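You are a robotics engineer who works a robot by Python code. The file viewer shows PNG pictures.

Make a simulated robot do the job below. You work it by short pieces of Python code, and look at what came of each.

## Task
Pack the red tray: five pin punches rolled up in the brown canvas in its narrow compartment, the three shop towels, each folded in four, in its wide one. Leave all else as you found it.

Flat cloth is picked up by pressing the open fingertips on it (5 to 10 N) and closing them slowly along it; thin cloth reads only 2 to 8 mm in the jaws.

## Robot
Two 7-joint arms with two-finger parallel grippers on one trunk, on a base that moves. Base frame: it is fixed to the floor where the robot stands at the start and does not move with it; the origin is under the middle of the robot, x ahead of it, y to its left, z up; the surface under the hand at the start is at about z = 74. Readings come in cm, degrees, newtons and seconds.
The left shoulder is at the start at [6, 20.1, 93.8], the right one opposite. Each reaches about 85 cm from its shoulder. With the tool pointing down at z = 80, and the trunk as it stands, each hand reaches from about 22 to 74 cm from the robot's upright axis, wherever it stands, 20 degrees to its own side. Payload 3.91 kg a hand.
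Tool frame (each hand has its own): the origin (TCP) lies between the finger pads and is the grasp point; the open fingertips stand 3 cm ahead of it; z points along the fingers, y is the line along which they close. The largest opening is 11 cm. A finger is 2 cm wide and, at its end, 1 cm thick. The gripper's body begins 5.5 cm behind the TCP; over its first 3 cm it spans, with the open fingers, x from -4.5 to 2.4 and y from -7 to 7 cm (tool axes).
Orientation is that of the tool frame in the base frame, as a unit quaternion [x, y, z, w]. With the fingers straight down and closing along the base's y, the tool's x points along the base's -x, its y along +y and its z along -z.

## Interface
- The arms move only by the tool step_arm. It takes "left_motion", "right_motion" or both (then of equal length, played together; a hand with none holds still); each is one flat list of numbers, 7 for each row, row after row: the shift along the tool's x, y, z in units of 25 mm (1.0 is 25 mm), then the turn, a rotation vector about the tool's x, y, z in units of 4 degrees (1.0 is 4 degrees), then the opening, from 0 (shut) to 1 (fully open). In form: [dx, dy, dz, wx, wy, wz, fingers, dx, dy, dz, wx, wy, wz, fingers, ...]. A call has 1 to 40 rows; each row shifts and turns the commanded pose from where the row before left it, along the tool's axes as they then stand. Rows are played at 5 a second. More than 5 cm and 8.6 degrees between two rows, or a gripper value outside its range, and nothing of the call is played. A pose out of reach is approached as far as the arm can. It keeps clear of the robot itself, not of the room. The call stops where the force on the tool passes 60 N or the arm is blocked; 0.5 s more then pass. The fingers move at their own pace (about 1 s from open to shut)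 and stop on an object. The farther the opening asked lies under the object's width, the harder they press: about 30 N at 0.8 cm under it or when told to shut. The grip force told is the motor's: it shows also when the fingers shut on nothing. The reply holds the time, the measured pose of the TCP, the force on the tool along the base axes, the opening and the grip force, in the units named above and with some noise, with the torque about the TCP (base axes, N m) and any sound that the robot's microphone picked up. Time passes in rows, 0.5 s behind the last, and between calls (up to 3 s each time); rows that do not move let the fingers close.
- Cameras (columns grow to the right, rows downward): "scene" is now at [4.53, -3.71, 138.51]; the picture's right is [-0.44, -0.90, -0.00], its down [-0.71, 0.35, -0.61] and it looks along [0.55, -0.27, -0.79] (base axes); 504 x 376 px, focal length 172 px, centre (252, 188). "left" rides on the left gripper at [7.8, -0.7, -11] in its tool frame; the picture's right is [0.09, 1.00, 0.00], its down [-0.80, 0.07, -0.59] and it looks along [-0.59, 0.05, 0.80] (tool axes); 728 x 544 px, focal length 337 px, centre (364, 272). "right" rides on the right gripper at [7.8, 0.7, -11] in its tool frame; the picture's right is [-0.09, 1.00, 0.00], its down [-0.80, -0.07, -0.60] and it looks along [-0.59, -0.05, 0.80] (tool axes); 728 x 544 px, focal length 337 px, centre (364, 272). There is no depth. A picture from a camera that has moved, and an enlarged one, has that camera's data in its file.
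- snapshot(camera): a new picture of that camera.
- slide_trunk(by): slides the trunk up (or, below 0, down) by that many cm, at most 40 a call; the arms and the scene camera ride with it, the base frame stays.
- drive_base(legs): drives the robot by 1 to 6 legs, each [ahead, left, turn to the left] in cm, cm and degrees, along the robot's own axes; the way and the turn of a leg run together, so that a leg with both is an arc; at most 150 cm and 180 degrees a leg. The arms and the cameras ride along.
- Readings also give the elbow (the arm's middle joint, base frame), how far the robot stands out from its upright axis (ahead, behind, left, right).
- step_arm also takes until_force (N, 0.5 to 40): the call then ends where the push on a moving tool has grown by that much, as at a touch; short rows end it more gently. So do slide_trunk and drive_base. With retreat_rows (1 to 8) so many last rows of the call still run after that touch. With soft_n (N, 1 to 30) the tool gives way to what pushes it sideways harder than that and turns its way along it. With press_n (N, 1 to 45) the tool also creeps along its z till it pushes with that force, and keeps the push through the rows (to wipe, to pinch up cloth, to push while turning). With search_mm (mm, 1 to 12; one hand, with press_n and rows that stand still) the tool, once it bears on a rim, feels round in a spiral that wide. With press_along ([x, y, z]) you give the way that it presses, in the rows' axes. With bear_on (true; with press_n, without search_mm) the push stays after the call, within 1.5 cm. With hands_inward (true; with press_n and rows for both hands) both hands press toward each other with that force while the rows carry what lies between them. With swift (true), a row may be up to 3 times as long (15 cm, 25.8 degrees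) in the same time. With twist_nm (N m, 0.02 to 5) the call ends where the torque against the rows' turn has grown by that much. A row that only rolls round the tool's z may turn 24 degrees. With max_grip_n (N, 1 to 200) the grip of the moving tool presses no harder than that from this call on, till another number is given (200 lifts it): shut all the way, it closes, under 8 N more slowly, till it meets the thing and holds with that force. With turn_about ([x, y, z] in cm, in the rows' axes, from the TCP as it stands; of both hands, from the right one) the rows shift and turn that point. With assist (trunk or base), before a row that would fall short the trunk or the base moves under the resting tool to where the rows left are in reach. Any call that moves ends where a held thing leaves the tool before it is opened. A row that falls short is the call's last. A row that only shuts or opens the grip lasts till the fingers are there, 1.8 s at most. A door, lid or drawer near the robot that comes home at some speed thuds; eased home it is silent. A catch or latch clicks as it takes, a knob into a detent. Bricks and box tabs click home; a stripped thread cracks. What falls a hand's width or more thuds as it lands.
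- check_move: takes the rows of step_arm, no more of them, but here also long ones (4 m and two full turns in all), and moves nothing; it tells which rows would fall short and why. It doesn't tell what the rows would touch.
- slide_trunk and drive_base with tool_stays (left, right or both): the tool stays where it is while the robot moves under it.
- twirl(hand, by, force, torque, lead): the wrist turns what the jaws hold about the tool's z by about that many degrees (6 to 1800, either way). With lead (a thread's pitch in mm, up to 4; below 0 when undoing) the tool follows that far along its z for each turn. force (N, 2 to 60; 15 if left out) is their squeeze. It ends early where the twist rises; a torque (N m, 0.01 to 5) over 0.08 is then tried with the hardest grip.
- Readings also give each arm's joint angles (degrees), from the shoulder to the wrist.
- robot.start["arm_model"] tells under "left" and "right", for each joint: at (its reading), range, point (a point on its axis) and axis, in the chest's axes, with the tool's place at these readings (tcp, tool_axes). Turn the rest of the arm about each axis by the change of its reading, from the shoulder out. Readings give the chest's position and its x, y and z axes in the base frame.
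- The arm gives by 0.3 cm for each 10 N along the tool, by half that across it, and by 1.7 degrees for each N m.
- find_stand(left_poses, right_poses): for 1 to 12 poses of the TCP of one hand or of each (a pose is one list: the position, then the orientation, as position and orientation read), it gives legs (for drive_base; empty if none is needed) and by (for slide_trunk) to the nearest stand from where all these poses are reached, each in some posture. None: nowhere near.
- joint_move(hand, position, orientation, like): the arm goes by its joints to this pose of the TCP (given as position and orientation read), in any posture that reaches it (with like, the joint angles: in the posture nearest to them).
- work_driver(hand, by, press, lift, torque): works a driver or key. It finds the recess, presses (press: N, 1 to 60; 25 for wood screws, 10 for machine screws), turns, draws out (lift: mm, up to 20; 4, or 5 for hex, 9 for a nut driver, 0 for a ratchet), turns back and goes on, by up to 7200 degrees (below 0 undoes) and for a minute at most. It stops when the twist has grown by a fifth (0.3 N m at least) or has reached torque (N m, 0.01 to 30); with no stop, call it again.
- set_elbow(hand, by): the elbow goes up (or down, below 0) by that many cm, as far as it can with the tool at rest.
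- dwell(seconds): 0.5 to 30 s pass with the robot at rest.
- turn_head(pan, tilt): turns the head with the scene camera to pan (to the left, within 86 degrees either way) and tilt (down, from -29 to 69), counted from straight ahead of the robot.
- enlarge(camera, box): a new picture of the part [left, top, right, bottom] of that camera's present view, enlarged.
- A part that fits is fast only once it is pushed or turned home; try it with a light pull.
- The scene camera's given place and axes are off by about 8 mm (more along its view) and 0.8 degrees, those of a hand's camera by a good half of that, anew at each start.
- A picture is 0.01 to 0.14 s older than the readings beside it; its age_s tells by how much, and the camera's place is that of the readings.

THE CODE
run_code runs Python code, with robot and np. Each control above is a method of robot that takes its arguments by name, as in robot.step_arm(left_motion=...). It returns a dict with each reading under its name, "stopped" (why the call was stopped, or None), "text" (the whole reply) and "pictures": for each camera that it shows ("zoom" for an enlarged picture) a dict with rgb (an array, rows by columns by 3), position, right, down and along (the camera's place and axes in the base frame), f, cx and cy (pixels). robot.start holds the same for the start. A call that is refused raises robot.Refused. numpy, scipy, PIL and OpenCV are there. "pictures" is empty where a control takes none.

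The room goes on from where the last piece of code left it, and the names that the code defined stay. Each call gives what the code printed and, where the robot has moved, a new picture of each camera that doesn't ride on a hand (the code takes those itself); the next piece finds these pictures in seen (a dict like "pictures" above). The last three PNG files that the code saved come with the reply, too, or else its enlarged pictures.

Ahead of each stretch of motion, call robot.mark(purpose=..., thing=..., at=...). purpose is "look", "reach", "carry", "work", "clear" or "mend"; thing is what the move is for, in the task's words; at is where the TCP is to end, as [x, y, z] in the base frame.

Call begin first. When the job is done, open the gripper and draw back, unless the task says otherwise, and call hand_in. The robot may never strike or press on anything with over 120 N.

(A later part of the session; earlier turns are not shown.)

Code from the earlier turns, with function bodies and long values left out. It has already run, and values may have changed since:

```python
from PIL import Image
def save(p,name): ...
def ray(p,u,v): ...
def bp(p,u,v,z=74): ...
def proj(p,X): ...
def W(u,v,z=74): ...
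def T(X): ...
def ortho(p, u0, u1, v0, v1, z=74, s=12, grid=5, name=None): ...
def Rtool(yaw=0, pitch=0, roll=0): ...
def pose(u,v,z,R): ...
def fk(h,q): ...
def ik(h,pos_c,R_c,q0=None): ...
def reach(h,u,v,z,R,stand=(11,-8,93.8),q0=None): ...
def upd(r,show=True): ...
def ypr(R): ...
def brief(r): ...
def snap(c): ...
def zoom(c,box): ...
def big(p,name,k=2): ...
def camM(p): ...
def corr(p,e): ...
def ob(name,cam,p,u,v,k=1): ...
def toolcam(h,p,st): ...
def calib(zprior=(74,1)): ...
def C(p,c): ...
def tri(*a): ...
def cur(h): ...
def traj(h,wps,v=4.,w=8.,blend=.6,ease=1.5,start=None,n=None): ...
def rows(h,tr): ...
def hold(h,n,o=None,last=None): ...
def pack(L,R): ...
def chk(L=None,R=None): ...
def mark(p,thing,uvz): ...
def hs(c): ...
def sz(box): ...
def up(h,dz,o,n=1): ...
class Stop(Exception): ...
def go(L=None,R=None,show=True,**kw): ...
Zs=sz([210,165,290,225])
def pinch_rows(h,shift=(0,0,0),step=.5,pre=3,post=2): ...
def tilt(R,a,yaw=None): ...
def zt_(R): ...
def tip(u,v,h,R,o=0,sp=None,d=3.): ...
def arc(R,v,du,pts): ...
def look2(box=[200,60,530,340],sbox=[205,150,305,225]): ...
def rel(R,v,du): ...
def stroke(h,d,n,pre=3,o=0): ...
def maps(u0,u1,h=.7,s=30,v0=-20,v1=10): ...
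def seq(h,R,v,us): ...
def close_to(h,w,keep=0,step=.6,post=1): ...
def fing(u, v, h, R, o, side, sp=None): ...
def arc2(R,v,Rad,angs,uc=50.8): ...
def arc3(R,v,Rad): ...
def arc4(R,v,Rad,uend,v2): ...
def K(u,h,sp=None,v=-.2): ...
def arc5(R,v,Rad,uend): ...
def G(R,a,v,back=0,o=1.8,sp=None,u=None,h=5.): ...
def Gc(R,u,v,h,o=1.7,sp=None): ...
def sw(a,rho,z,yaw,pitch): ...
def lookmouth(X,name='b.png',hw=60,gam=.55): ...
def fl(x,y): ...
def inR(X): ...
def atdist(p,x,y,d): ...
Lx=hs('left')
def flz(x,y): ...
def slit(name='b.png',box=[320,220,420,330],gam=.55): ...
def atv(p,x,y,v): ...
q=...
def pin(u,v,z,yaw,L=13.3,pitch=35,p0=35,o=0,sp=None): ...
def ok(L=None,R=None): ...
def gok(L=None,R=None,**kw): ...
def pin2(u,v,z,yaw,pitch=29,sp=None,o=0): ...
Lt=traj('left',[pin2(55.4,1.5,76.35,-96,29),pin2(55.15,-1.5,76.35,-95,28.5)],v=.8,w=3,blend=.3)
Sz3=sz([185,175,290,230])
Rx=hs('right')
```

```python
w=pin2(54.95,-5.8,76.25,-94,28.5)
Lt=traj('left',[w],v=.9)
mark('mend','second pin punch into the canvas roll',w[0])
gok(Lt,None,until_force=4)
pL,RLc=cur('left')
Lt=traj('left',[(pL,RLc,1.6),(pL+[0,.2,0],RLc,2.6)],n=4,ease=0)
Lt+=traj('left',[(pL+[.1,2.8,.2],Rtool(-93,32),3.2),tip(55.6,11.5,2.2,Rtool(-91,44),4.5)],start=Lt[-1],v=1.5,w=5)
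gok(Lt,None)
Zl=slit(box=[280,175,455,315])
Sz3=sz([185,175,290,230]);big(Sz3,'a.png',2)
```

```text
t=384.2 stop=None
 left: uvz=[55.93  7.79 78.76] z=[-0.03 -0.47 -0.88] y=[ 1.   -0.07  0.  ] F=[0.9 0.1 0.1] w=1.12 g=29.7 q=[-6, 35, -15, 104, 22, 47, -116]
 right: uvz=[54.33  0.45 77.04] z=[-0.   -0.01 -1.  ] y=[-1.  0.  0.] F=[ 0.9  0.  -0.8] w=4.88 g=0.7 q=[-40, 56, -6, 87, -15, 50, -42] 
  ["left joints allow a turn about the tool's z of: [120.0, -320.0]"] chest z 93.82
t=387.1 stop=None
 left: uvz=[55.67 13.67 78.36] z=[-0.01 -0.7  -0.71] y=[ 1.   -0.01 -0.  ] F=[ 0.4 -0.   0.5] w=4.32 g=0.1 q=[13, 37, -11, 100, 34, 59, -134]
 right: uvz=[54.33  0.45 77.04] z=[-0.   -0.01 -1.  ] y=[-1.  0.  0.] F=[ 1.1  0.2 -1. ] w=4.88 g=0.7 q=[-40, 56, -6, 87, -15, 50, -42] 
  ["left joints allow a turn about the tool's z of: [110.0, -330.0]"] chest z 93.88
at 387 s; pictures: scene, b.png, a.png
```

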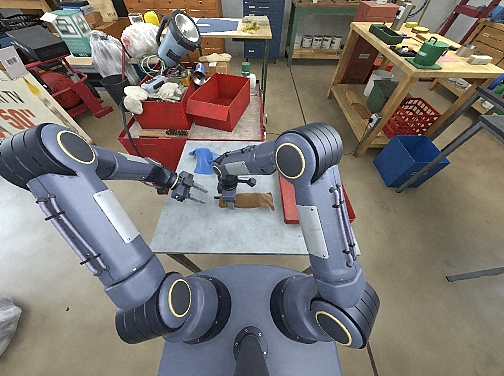

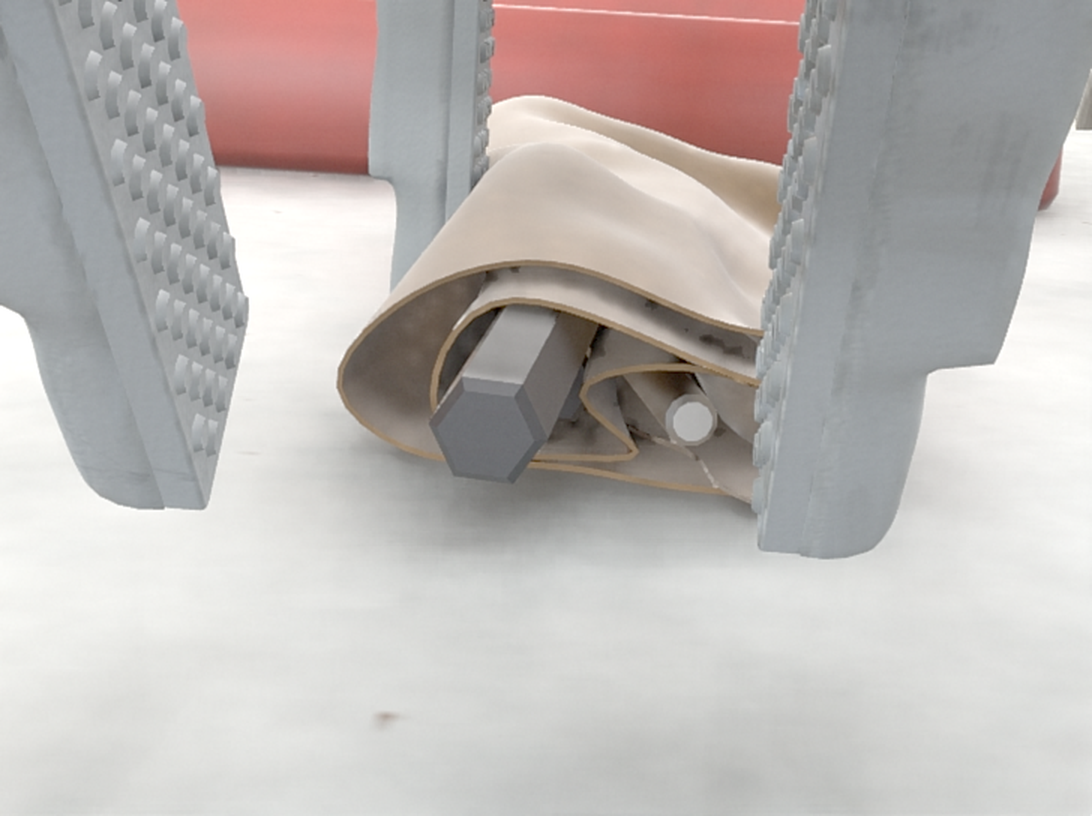

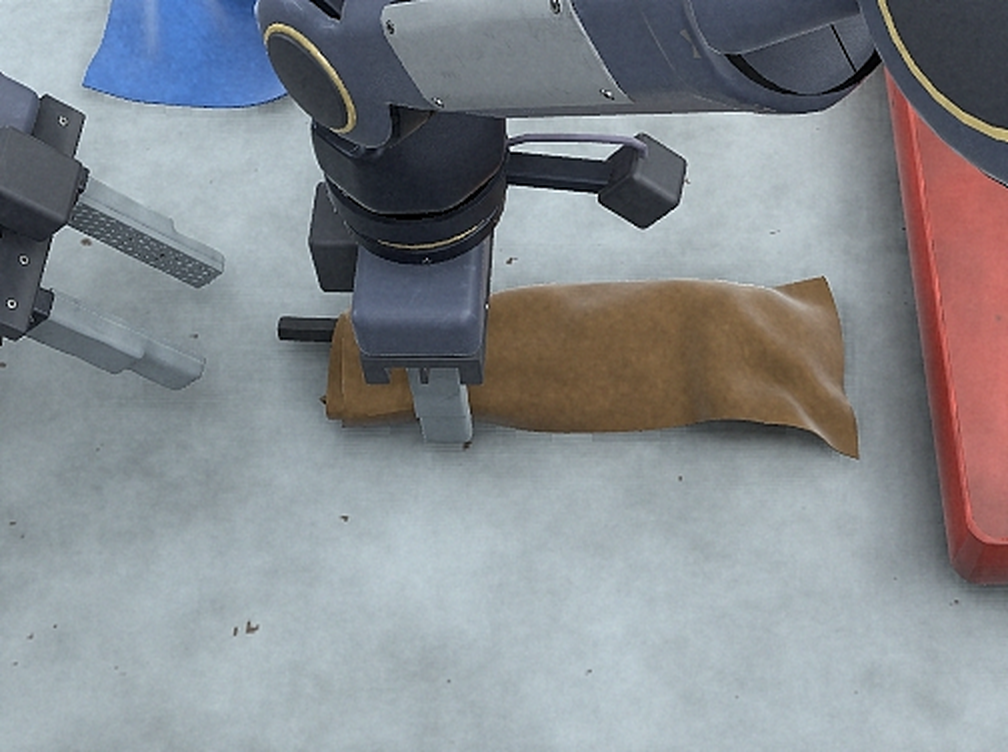

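```python
B2,e=tri((Zl,*fl(486,431)),(Sz3,279/2,328/2));print(B2,e)
def lead(u,v,z,yaw,pitch=50,o=5.,sp=None):
    R=Rtool(yaw,pitch);p=np.array([u,v,z])-T(R.apply([-1,-(o/2+.5),3]));return (p,R,o) if sp is None else (p,R,o,sp)
print(T(Rtool(-94,50).apply([0,1,0])))
Lt=traj('left',[lead(B2[0]+.05,9.6,75.72,-94,sp=1.5),lead(B2[0]-.05,7.2,75.75,-94),lead(B2[0]-.2,5.2,75.9,-94),lead(B2[0]-.35,3.5,76.15,-94)],v=.8,w=4,blend=.35)
mark('mend','second pin punch into the canvas roll',Lt[-1][0])
gok(Lt,None,until_force=5)
Zl=slit(box=[220,155,455,315])
Sz3=sz([185,175,290,230]);big(Sz3,'a.png',2)
```

```text
[55.97  8.41 75.45] 0.1
[ 0.99756405 -0.06975647  0.        ]
t=391.6 stop=None
 left: uvz=[58.76  6.15 77.24] z=[-0.06 -0.76 -0.65] y=[ 1.   -0.08 -0.01] F=[0.4 0.1 1. ] w=5.04 g=0.1 q=[9, 45, -6, 94, 38, 59, -132]
 right: uvz=[54.33  0.45 77.04] z=[-0.   -0.01 -1.  ] y=[-1.  0.  0.] F=[ 0.8  0.1 -1.1] w=4.88 g=0.1 q=[-40, 56, -6, 87, -15, 50, -42] 
  ["left joints allow a turn about the tool's z of: [110.0, -320.0]"] chest z 93.81
at 392 s; pictures: scene, b.png, a.png
```

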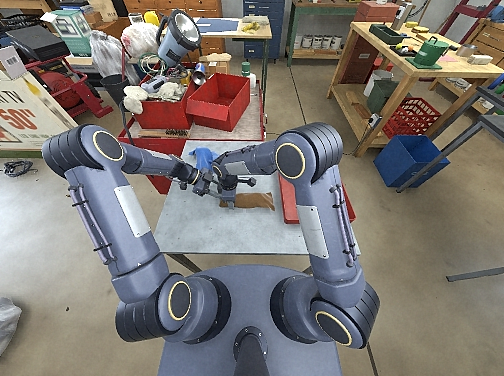

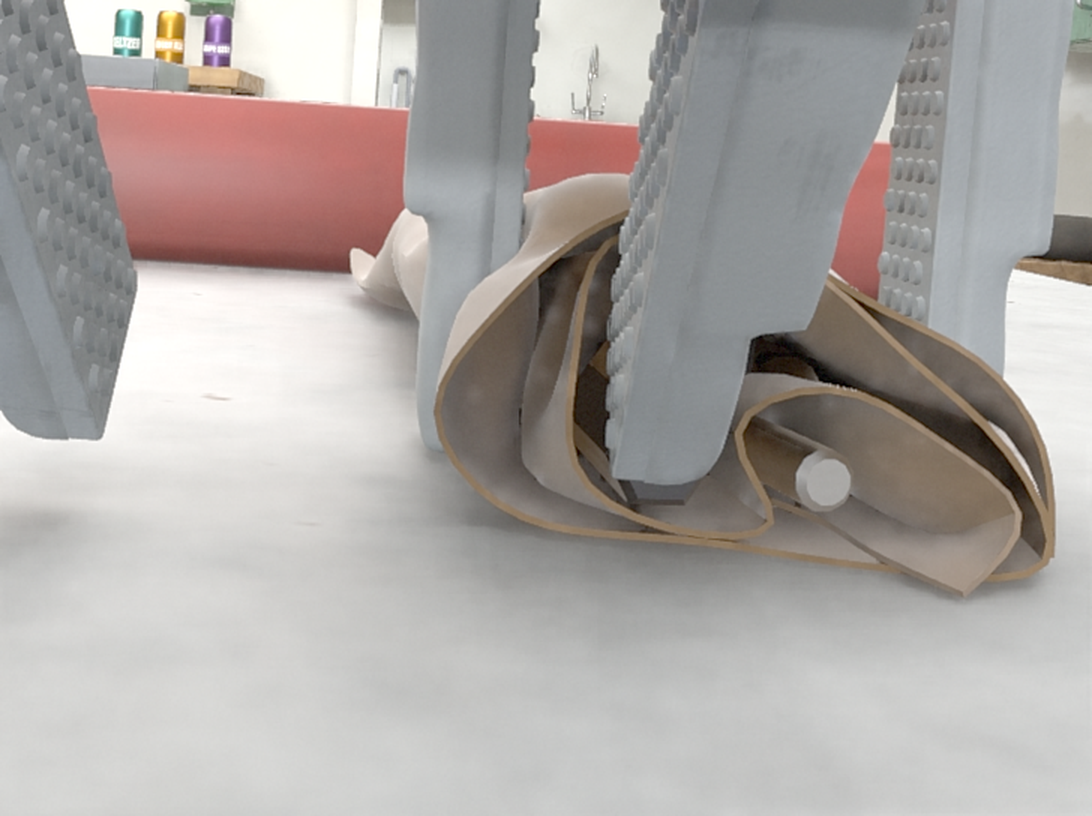

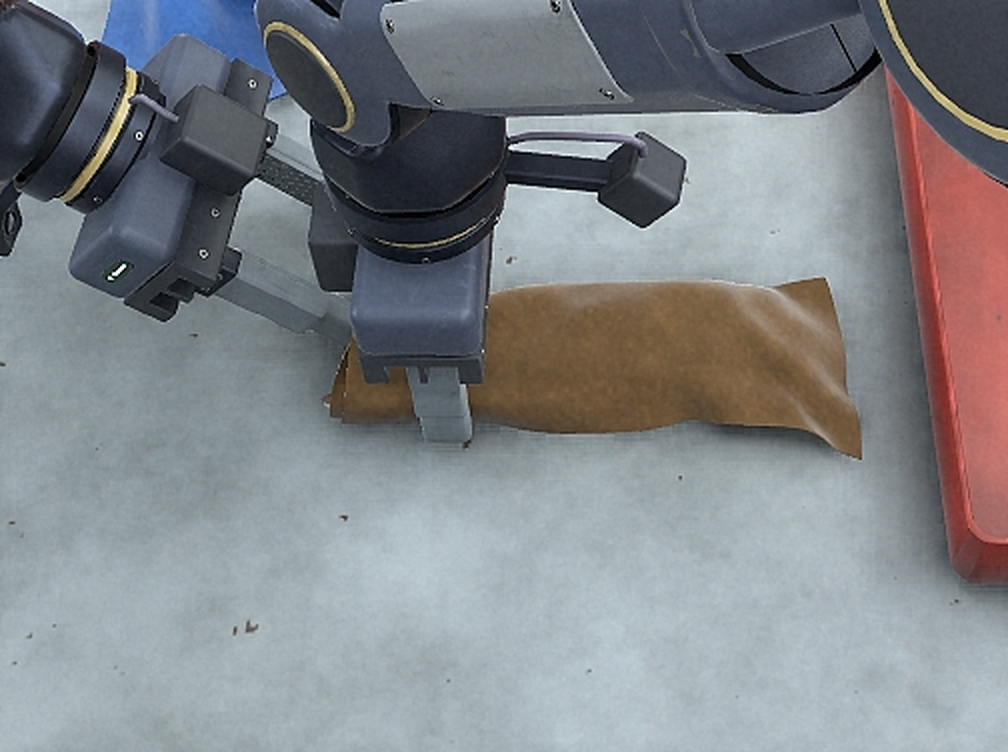

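```python
ZA=Zl
Lt=traj('left',[lead(55.9,6.2,75.9,-94),lead(55.2,8.4,75.85,-92)],v=1.2,w=4,blend=.35)
mark('mend','pin punch at the mouth of the canvas roll',Lt[-1][0])
gok(Lt,None)
Zl=slit(box=[220,155,455,315])
Sz4=sz([205,188,235,212]);big(Sz4,'a.png',2)
```

```text
t=393.2 stop=None
 left: uvz=[58.24 11.29 76.98] z=[-0.02 -0.77 -0.64] y=[ 1.   -0.03  0.  ] F=[ 0.6 -0.2  0.4] w=5.04 g=0.0 q=[15, 44, -7, 94, 37, 61, -136]
 right: uvz=[54.32  0.46 77.04] z=[-0.   -0.01 -1.  ] y=[-1.  0.  0.] F=[ 0.9  0.2 -1. ] w=4.88 g=0.5 q=[-40, 56, -6, 87, -15, 50, -42] 
  ["left joints allow a turn about the tool's z of: [110.0, -330.0]"] chest z 93.81
at 393 s; pictures: scene, b.png, a.png
```

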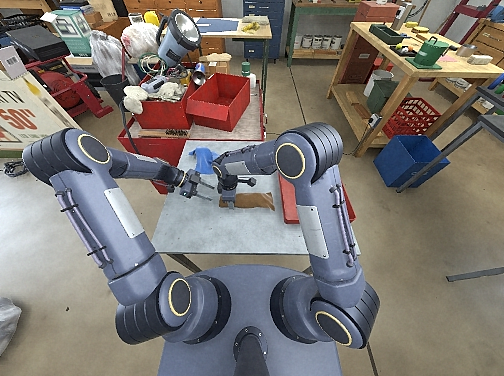

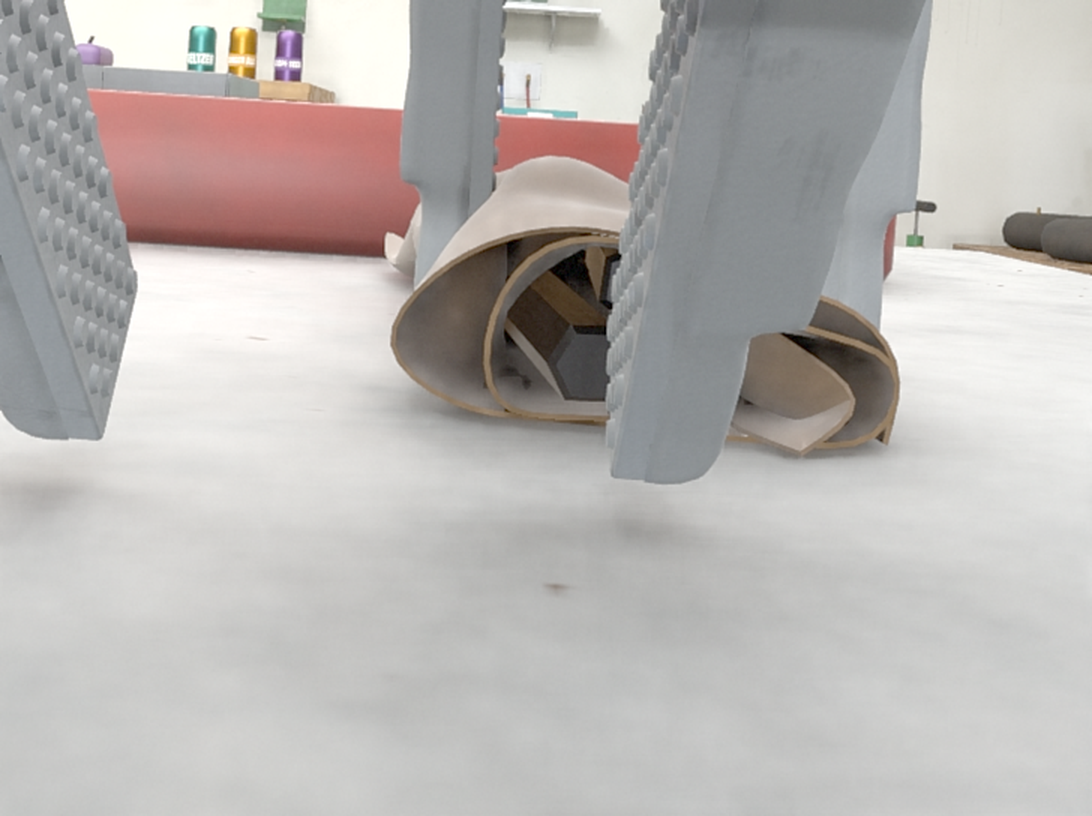

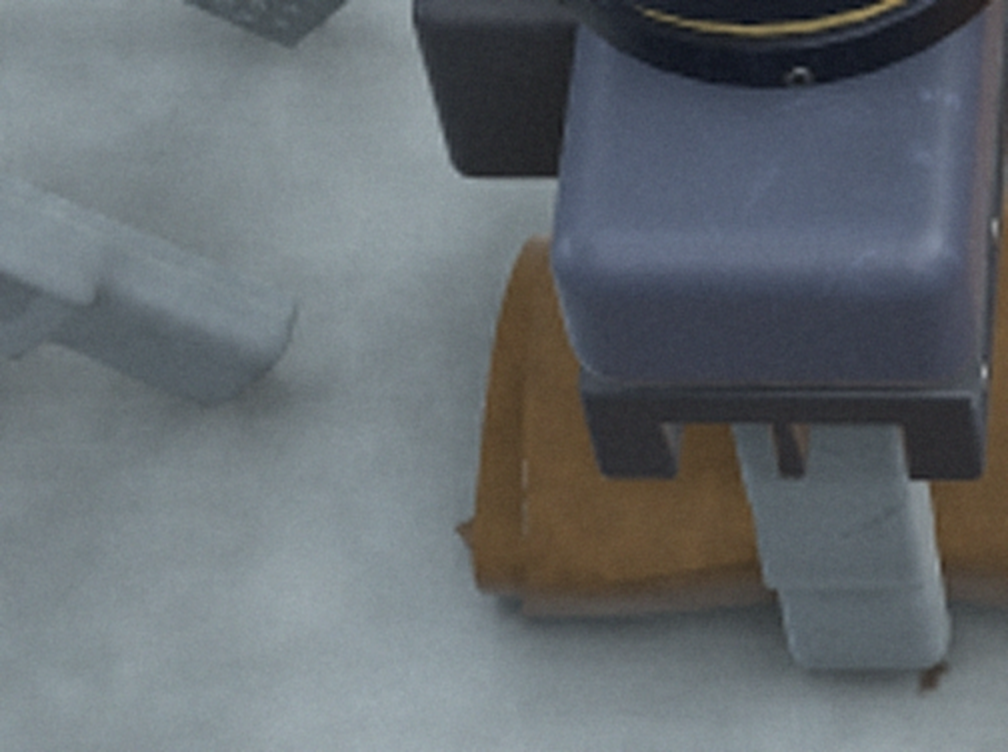

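```python
Lt=traj('left',[tip(53.5,12,2.6,Rtool(-86,46),8)],v=1.8,w=4)
mark('clear','canvas roll',Lt[-1][0])
gok(Lt,None)
Zl=slit(box=[280,175,455,315])
```

```text
t=394.5 stop=None
 left: uvz=[53.42 14.11 78.72] z=[ 0.05 -0.72 -0.69] y=[1.   0.07 0.01] F=[0.9 1.  0.4] w=7.96 g=0.1 q=[15, 33, -11, 106, 38, 56, -138]
 right: uvz=[54.33  0.46 77.04] z=[-0.   -0.01 -1.  ] y=[-1.  0.  0.] F=[ 0.6 -0.3 -1.1] w=4.88 g=0.4 q=[-40, 56, -6, 87, -15, 50, -42] 
  ["left joints allow a turn about the tool's z of: [120.0, -330.0]"] chest z 93.84
at 395 s; pictures: scene, b.png
```

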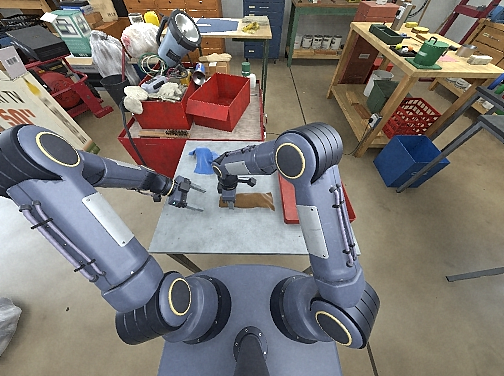

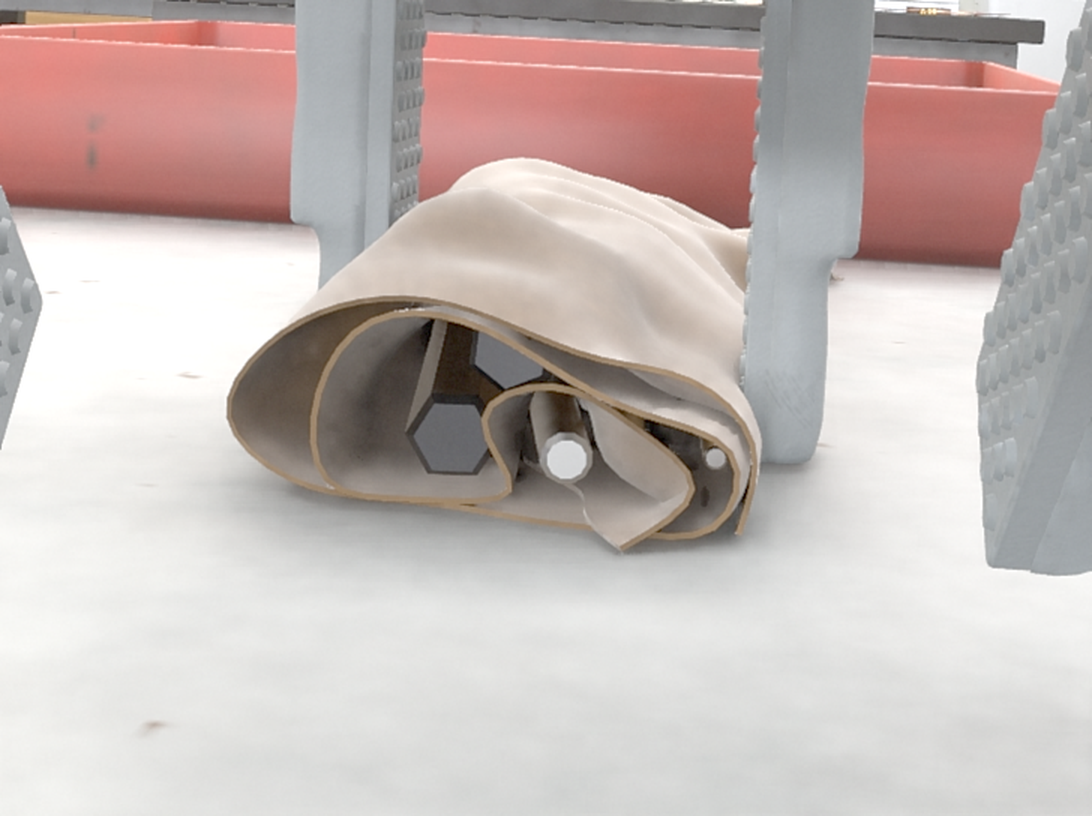

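```python
print('pin',tri((ZA,*fl(823,484)),(Zl,*fl(566,456))))
print('hem corner',tri((ZA,*fl(964,597)),(Zl,*fl(622,549))))
print('tail corner',tri((ZA,*fl(1053,558)),(Zl,*fl(740,534))))
print(T(Zl['position']),Zl['f']*1.5)
for v in (3.5,2.5,1): print(v,atv(Zl,*fl(448,434),v),atv(Zl,*fl(509,355),v),atv(Zl,*fl(715,458),v))
Sz3=sz([195,175,290,230]);ortho(Sz3,46,62,-20,10,z=75.5,s=34,grid=2,name='z.png')
```

```text
pin (array([53.99,  4.5 , 74.78]), np.float64(0.01))
hem corner (array([53.09,  6.16, 74.17]), np.float64(0.0))
tail corner (array([51.8 ,  5.05, 74.22]), np.float64(0.07))
[51.17629144 27.7570789  80.46153157] 1963.9499999999998
3.5 [55.64  3.5  74.71] [54.9   3.5  75.79] [52.22  3.5  74.67]
2.5 [55.83  2.5  74.47] [55.05  2.5  75.6 ] [52.26  2.5  74.43]
1 [56.1   1.   74.12] [55.28  1.   75.31] [52.32  1.   74.07]
at 395 s; pictures: z.png
```

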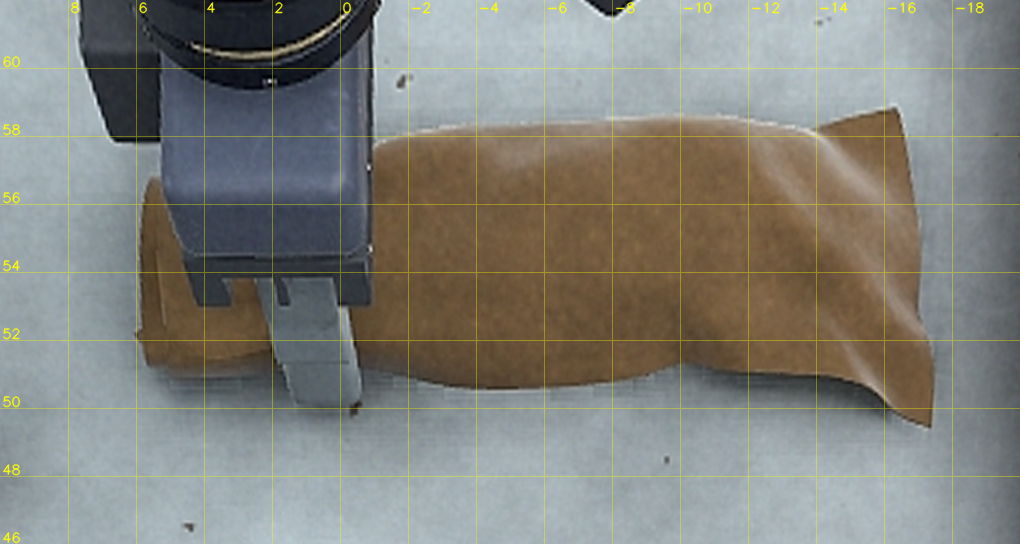

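```python
pR,RRc=cur('right');R90=Rtool(90)
Rt=traj('right',[(pR+[.1,0,.1],R90,8.6),(np.array([54.55,-1.2,77.15]),R90,9.6),(np.array([54.6,-3.0,77.08]),R90,9.4,1.2)],v=1.2)
Rt+=traj('right',[(np.array([54.6,-3.0,77.08]),R90,1.5)],start=Rt[-1],n=14,ease=0)+[(np.array([54.6,-3.0,77.08]),R90,1.5)]*3
mark('reach','canvas roll',Rt[-1][0])
gok(None,Rt,max_grip_n=26)
Zl=slit(box=[280,175,455,335])
Sz3=sz([195,175,290,230]);big(Sz3,'a.png',2)
Rx=hs('right');big(Rx,'z.png',1.2)
```

```text
t=406.7 stop=None
 left: uvz=[53.39 14.11 78.7 ] z=[ 0.05 -0.72 -0.69] y=[1.   0.07 0.01] F=[0.8 0.7 0.6] w=7.96 g=0.1 q=[15, 33, -11, 106, 38, 56, -138]
 right: uvz=[54.62 -3.05 77.18] z=[-0.  0. -1.] y=[-1.  0.  0.] F=[0.6 0.9 1.7] w=2.52 g=23.3 q=[-37, 53, -6, 92, -16, 48, -44] 
  ["right joints allow a turn about the tool's z of: [270.0, -150.0]"] chest z 93.85
at 407 s; pictures: scene, b.png, a.png, z.png
```

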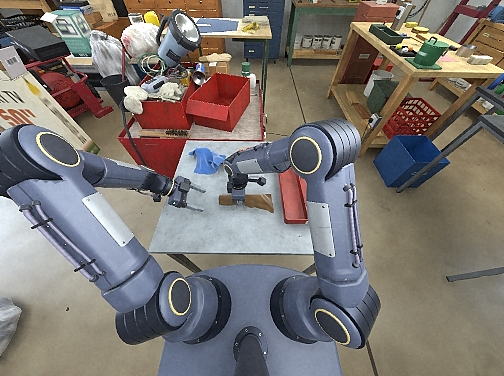

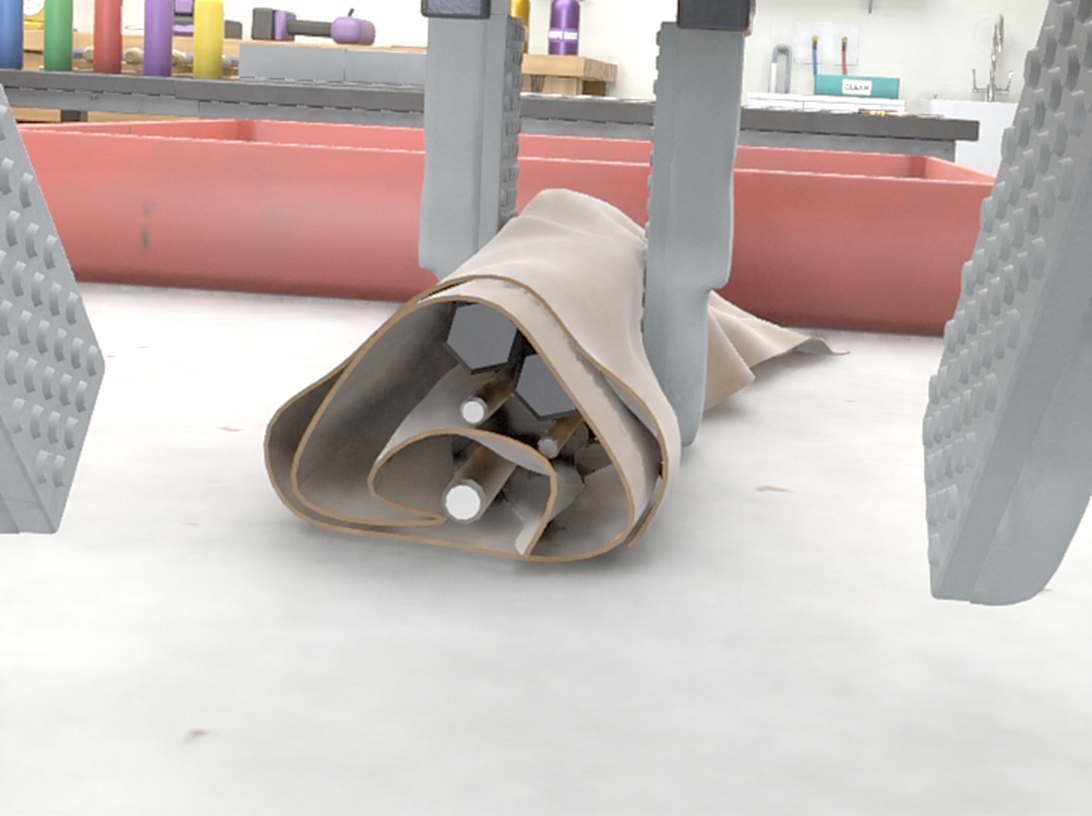

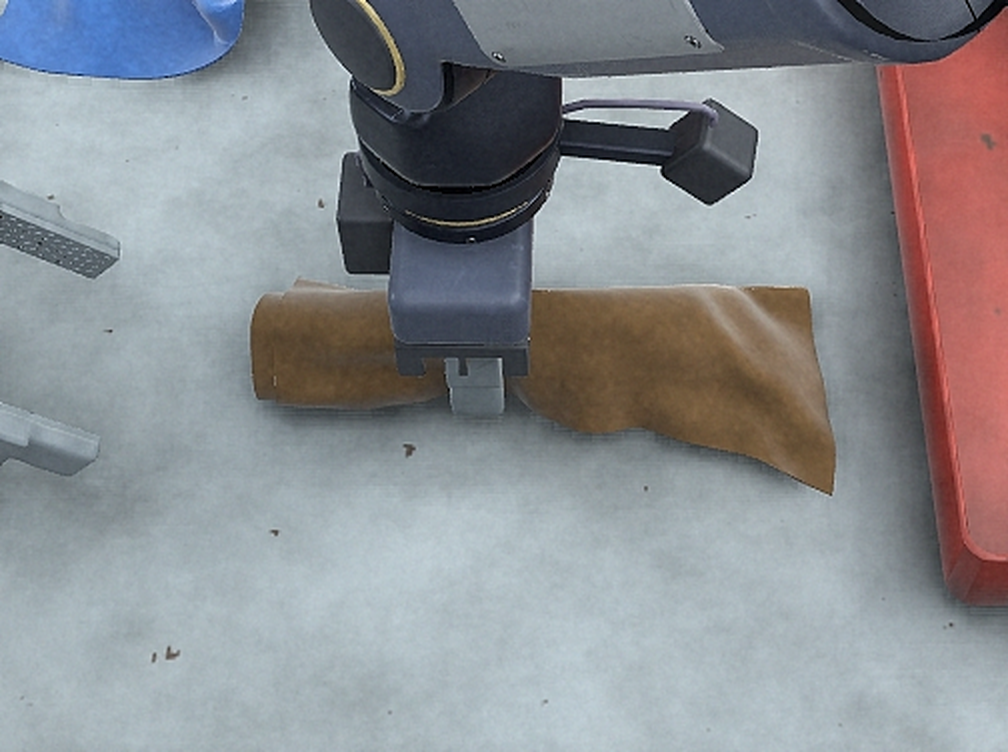

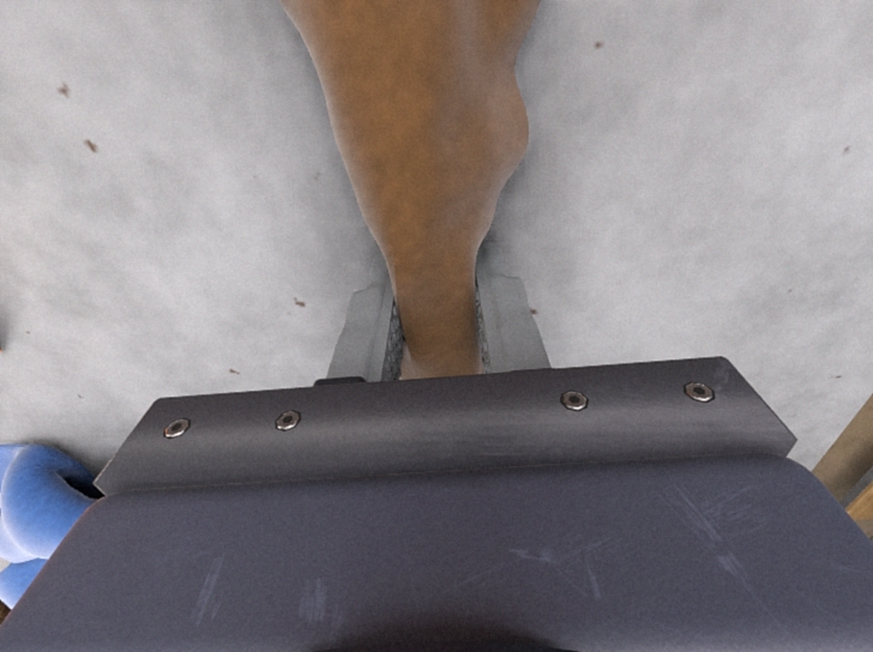

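```python
pR,RRc=cur('right')
Rt=traj('right',[(np.array([54.6,-3.2,81.0]),Rtool(90,2),1.5)],v=1.2)
mark('carry','canvas roll',[63,-25.1,77.6])
gok(None,Rt)
Zl=slit(box=[270,205,465,345])
Sz3=sz([195,175,290,230]);big(Sz3,'a.png',2)
r=robot.dwell(seconds=.5) if False else None
```

```text
t=408.0 stop=None
 left: uvz=[53.39 14.1  78.72] z=[ 0.05 -0.72 -0.69] y=[1.   0.07 0.01] F=[0.9 0.5 0.5] w=7.96 g=0.0 q=[15, 33, -11, 106, 38, 56, -138]
 right: uvz=[54.54 -3.18 80.97] z=[ 0.    0.04 -1.  ] y=[-1.  0. -0.] F=[ 0.7 -0.1 -5.4] w=2.4 g=20.1 q=[-37, 48, -4, 92, -15, 51, -46] 
  ["right joints allow a turn about the tool's z of: [270.0, -150.0]"] chest z 93.84
at 408 s; pictures: scene, b.png, a.png
```

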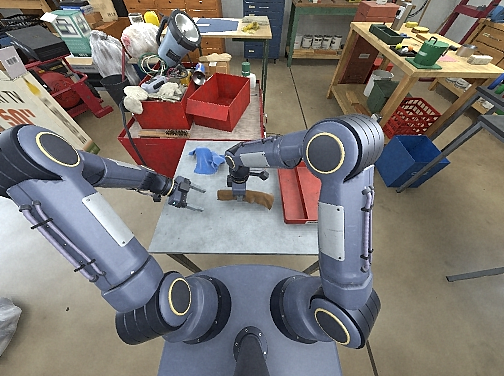

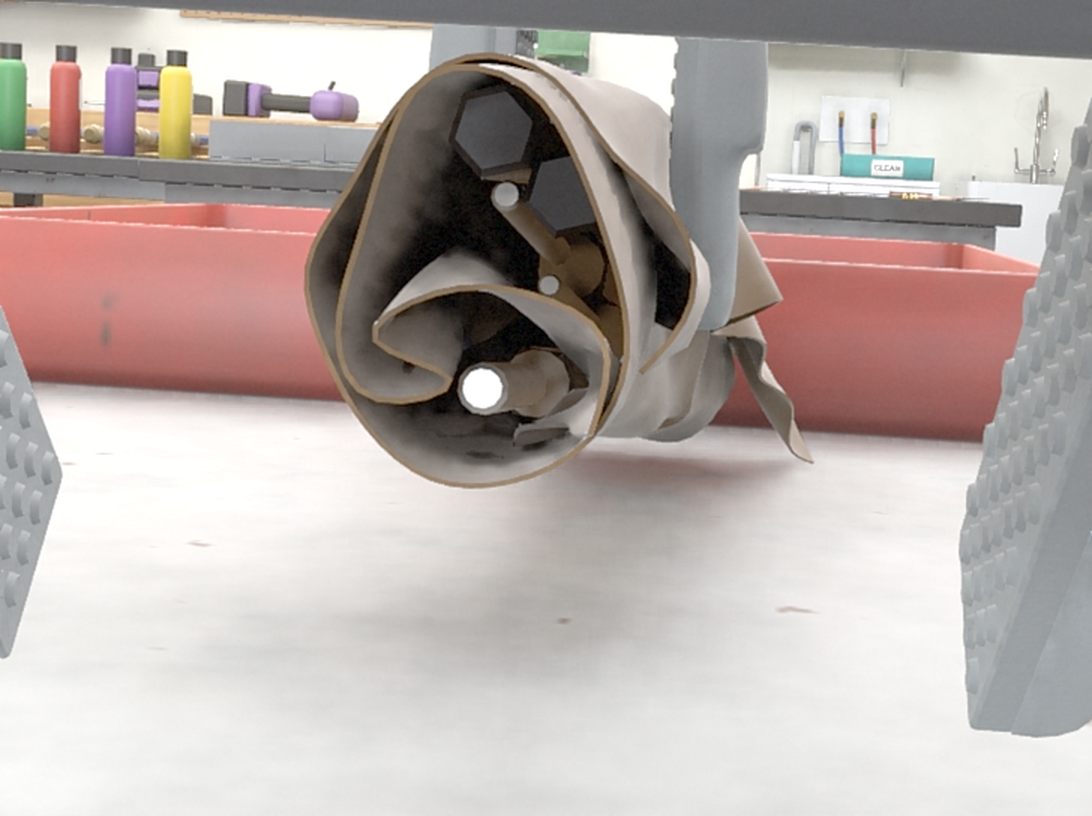

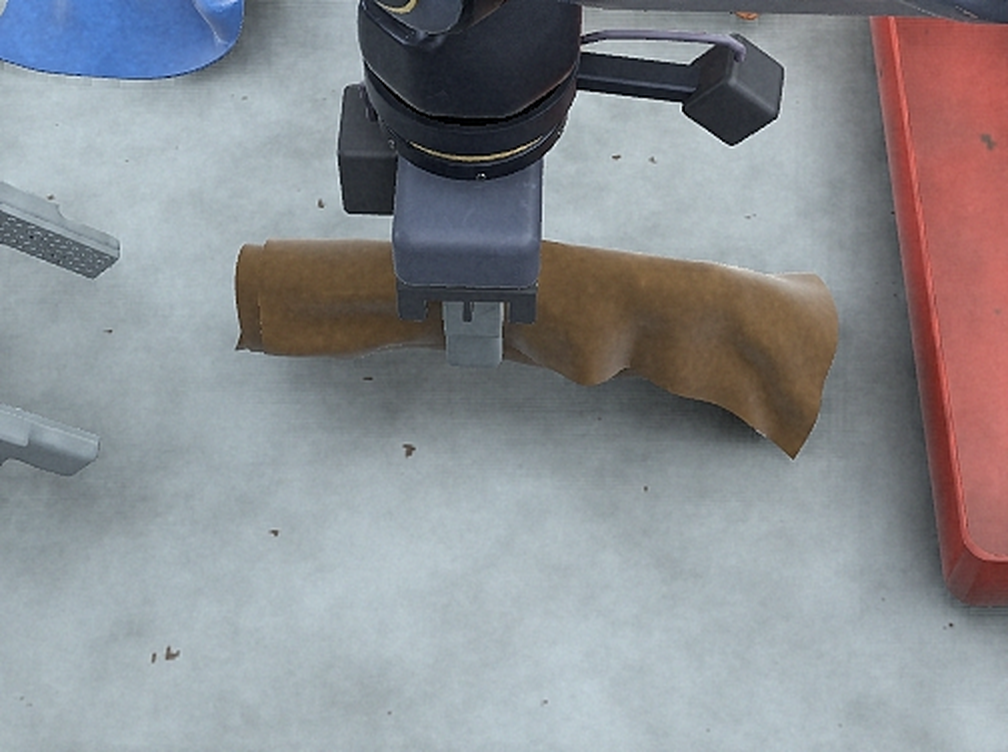

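```python
ZA=Zl
pL,RLc=cur('left')
Rt=traj('right',[(np.array([54.6,-3.4,86.0]),Rtool(90,-6),1.5)],v=1.1)
Lt=traj('left',[(pL+[0,1,4.2],Rtool(-86,50),8)],n=len(Rt))
gok(Lt,Rt)
Zl=slit(box=[270,195,465,345])
Sz3=sz([195,165,290,230]);big(Sz3,'a.png',2)
```

```text
t=410.0 stop=None
 left: uvz=[53.37 15.12 82.88] z=[ 0.05 -0.76 -0.64] y=[ 1.    0.07 -0.  ] F=[0.2 0.6 1.1] w=7.96 g=0.1 q=[16, 29, -11, 104, 37, 64, -135]
 right: uvz=[54.63 -3.44 85.97] z=[-0.   -0.1  -0.99] y=[-1.  0.  0.] F=[ 0.5  0.1 -4.9] w=2.4 g=23.2 q=[-43, 46, -8, 86, -16, 66, -44] 
  ["left joints allow a turn about the tool's z of: [40.0, -330.0]", "right joints allow a turn about the tool's z of: [270.0, -150.0]"] chest z 93.8
at 410 s; pictures: scene, b.png, a.png
```

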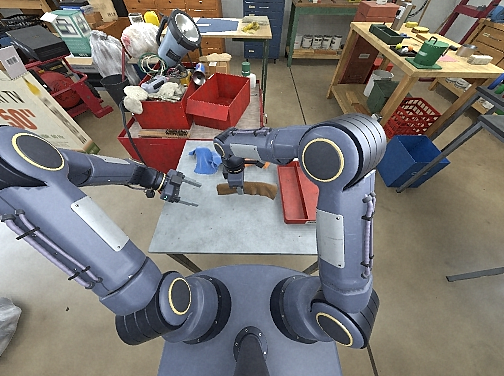

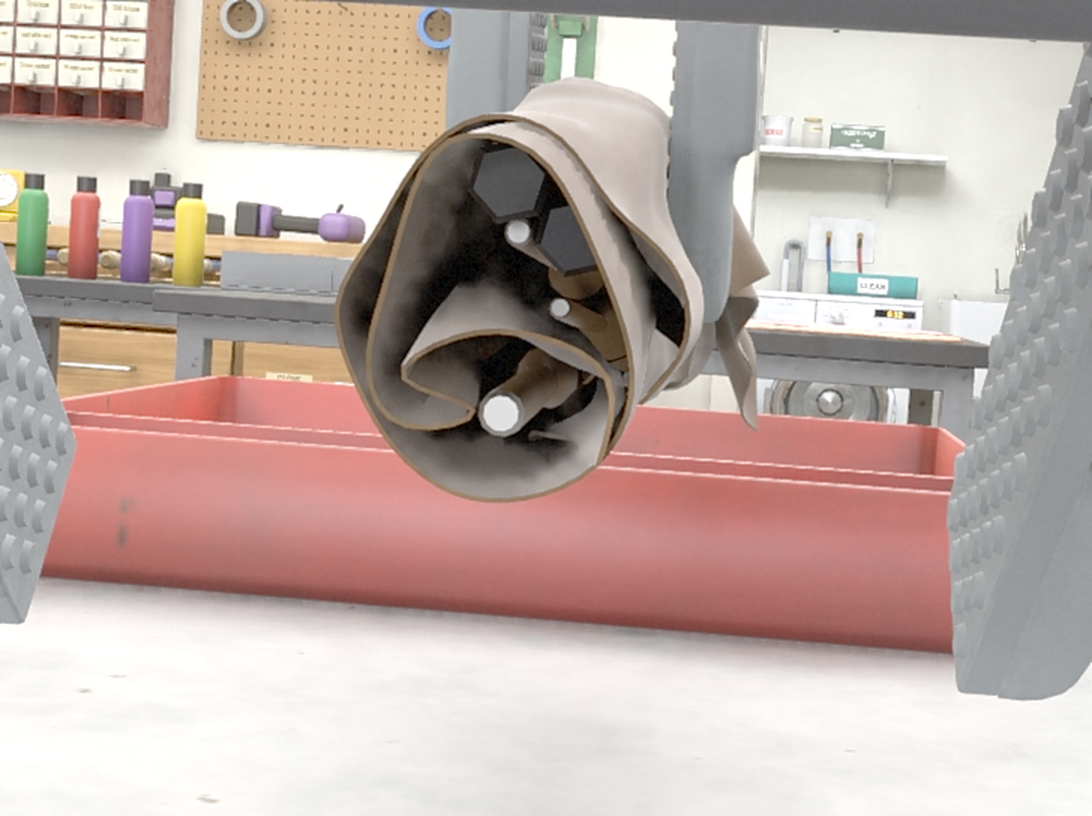

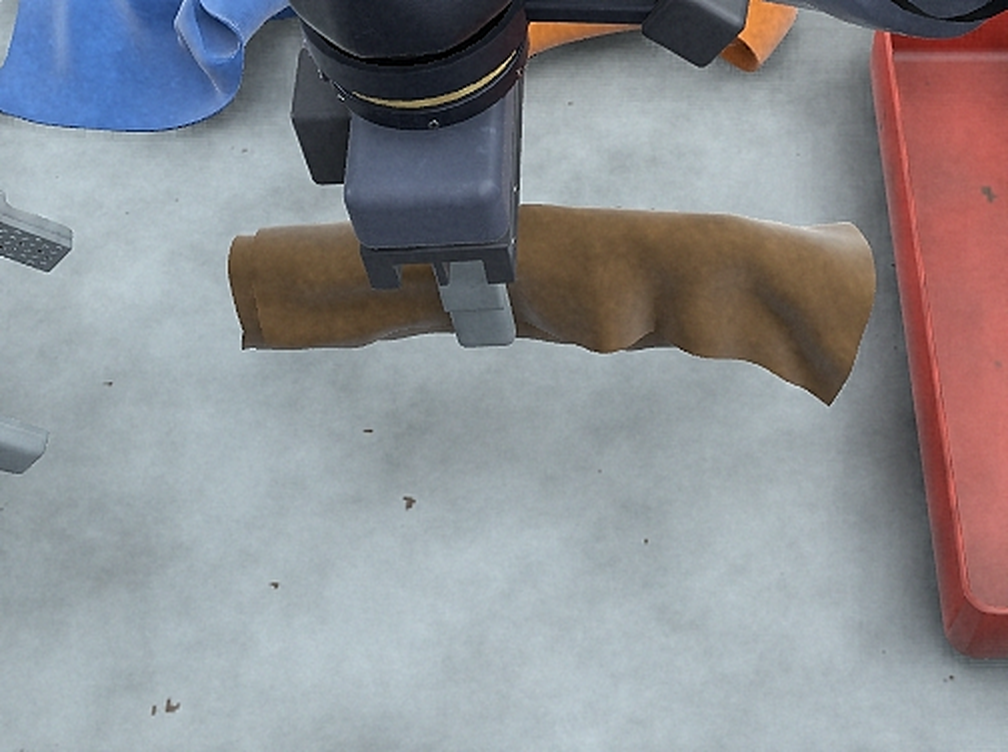

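```python
wps=[(np.array([57.5,-11,86.2]),Rtool(62,-4),1.5),(np.array([61.5,-22,86.0]),Rtool(15,-4),1.5),(np.array([62.6,-25.6,85.0]),Rtool(0,-4),1.5)]
Rt=traj('right',wps,v=2.0,w=5.5,ease=3)
mark('carry','canvas roll',[63,-25.1,77.9])
gok(None,Rt)
Rx=hs('right');big(Rx,'b.png',1.2)
Sz3=sz([255,145,345,235]);big(Sz3,'a.png',2)
Lx=hs('left');q=proj(Lx,W(61,-25,82));Zs=C(zoom('left',[q[0]-130,q[1]-60,q[0]+130,q[1]+40]),'left');Image.fromarray(Zs['rgb'][::-1,::-1]).save('z.png')
```

```text
t=411.1 stop=stopped in row 5 (right hand): the held thing left the tool; the commanded pose is now the measured one
 left: uvz=[53.36 15.08 82.87] z=[ 0.05 -0.76 -0.64] y=[ 1.    0.07 -0.  ] F=[0.4 0.4 1. ] w=7.96 g=0.0 q=[16, 29, -11, 104, 37, 64, -135]
 right: uvz=[56.1  -7.3  86.03] z=[-0.02 -0.09 -1.  ] y=[-0.97  0.25 -0.  ] F=[ 0.7  0.2 -0.7] w=1.32 g=0.0 q=[-40, 44, -11, 87, -14, 64, -36] 
  ["right joints allow a turn about the tool's z of: [260.0, -160.0]", 'stopped in row 5 (right hand): the held thing left the tool; the commanded pose is now the measured one'] chest z 93.8
Traceback (most recent call last):
  File "code152", line 4, in <module>
    gok(None,Rt)
    ~~~^^^^^^^^^
  File "code136", line 10, in gok
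    return go(L,R,**kw)
  File "code16", line 6, in go
    if r['stopped'] and not('until_force' in kw and 'as much as was asked' in r['stopped']): raise Stop(r['stopped'])
                                                                                             ^^^^^^^^^^^^^^^^^^^^^^^^
Stop: stopped in row 5 (right hand): the held thing left the tool; the commanded pose is now the measured one
at 411 s; pictures: scene
```

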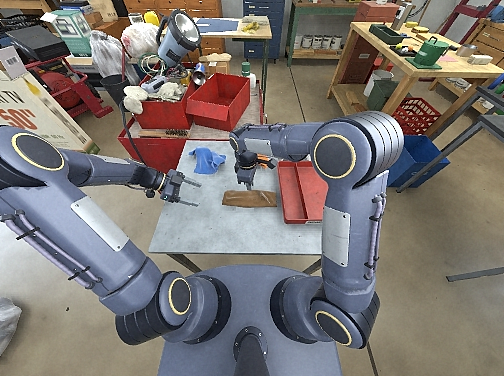

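```python
Rx=hs('right');big(Rx,'b.png',1.2)
Sz3=sz([195,165,295,230]);big(Sz3,'a.png',2)
Lx=hs('left');q=proj(Lx,W(55,4,75));print(q);Zl=slit(name='z.png',box=[q[0]-70,q[1]-45,q[0]+70,q[1]+60])
```

```text
[380.19996741 180.94520104]
at 411 s; pictures: b.png, a.png, z.png
```

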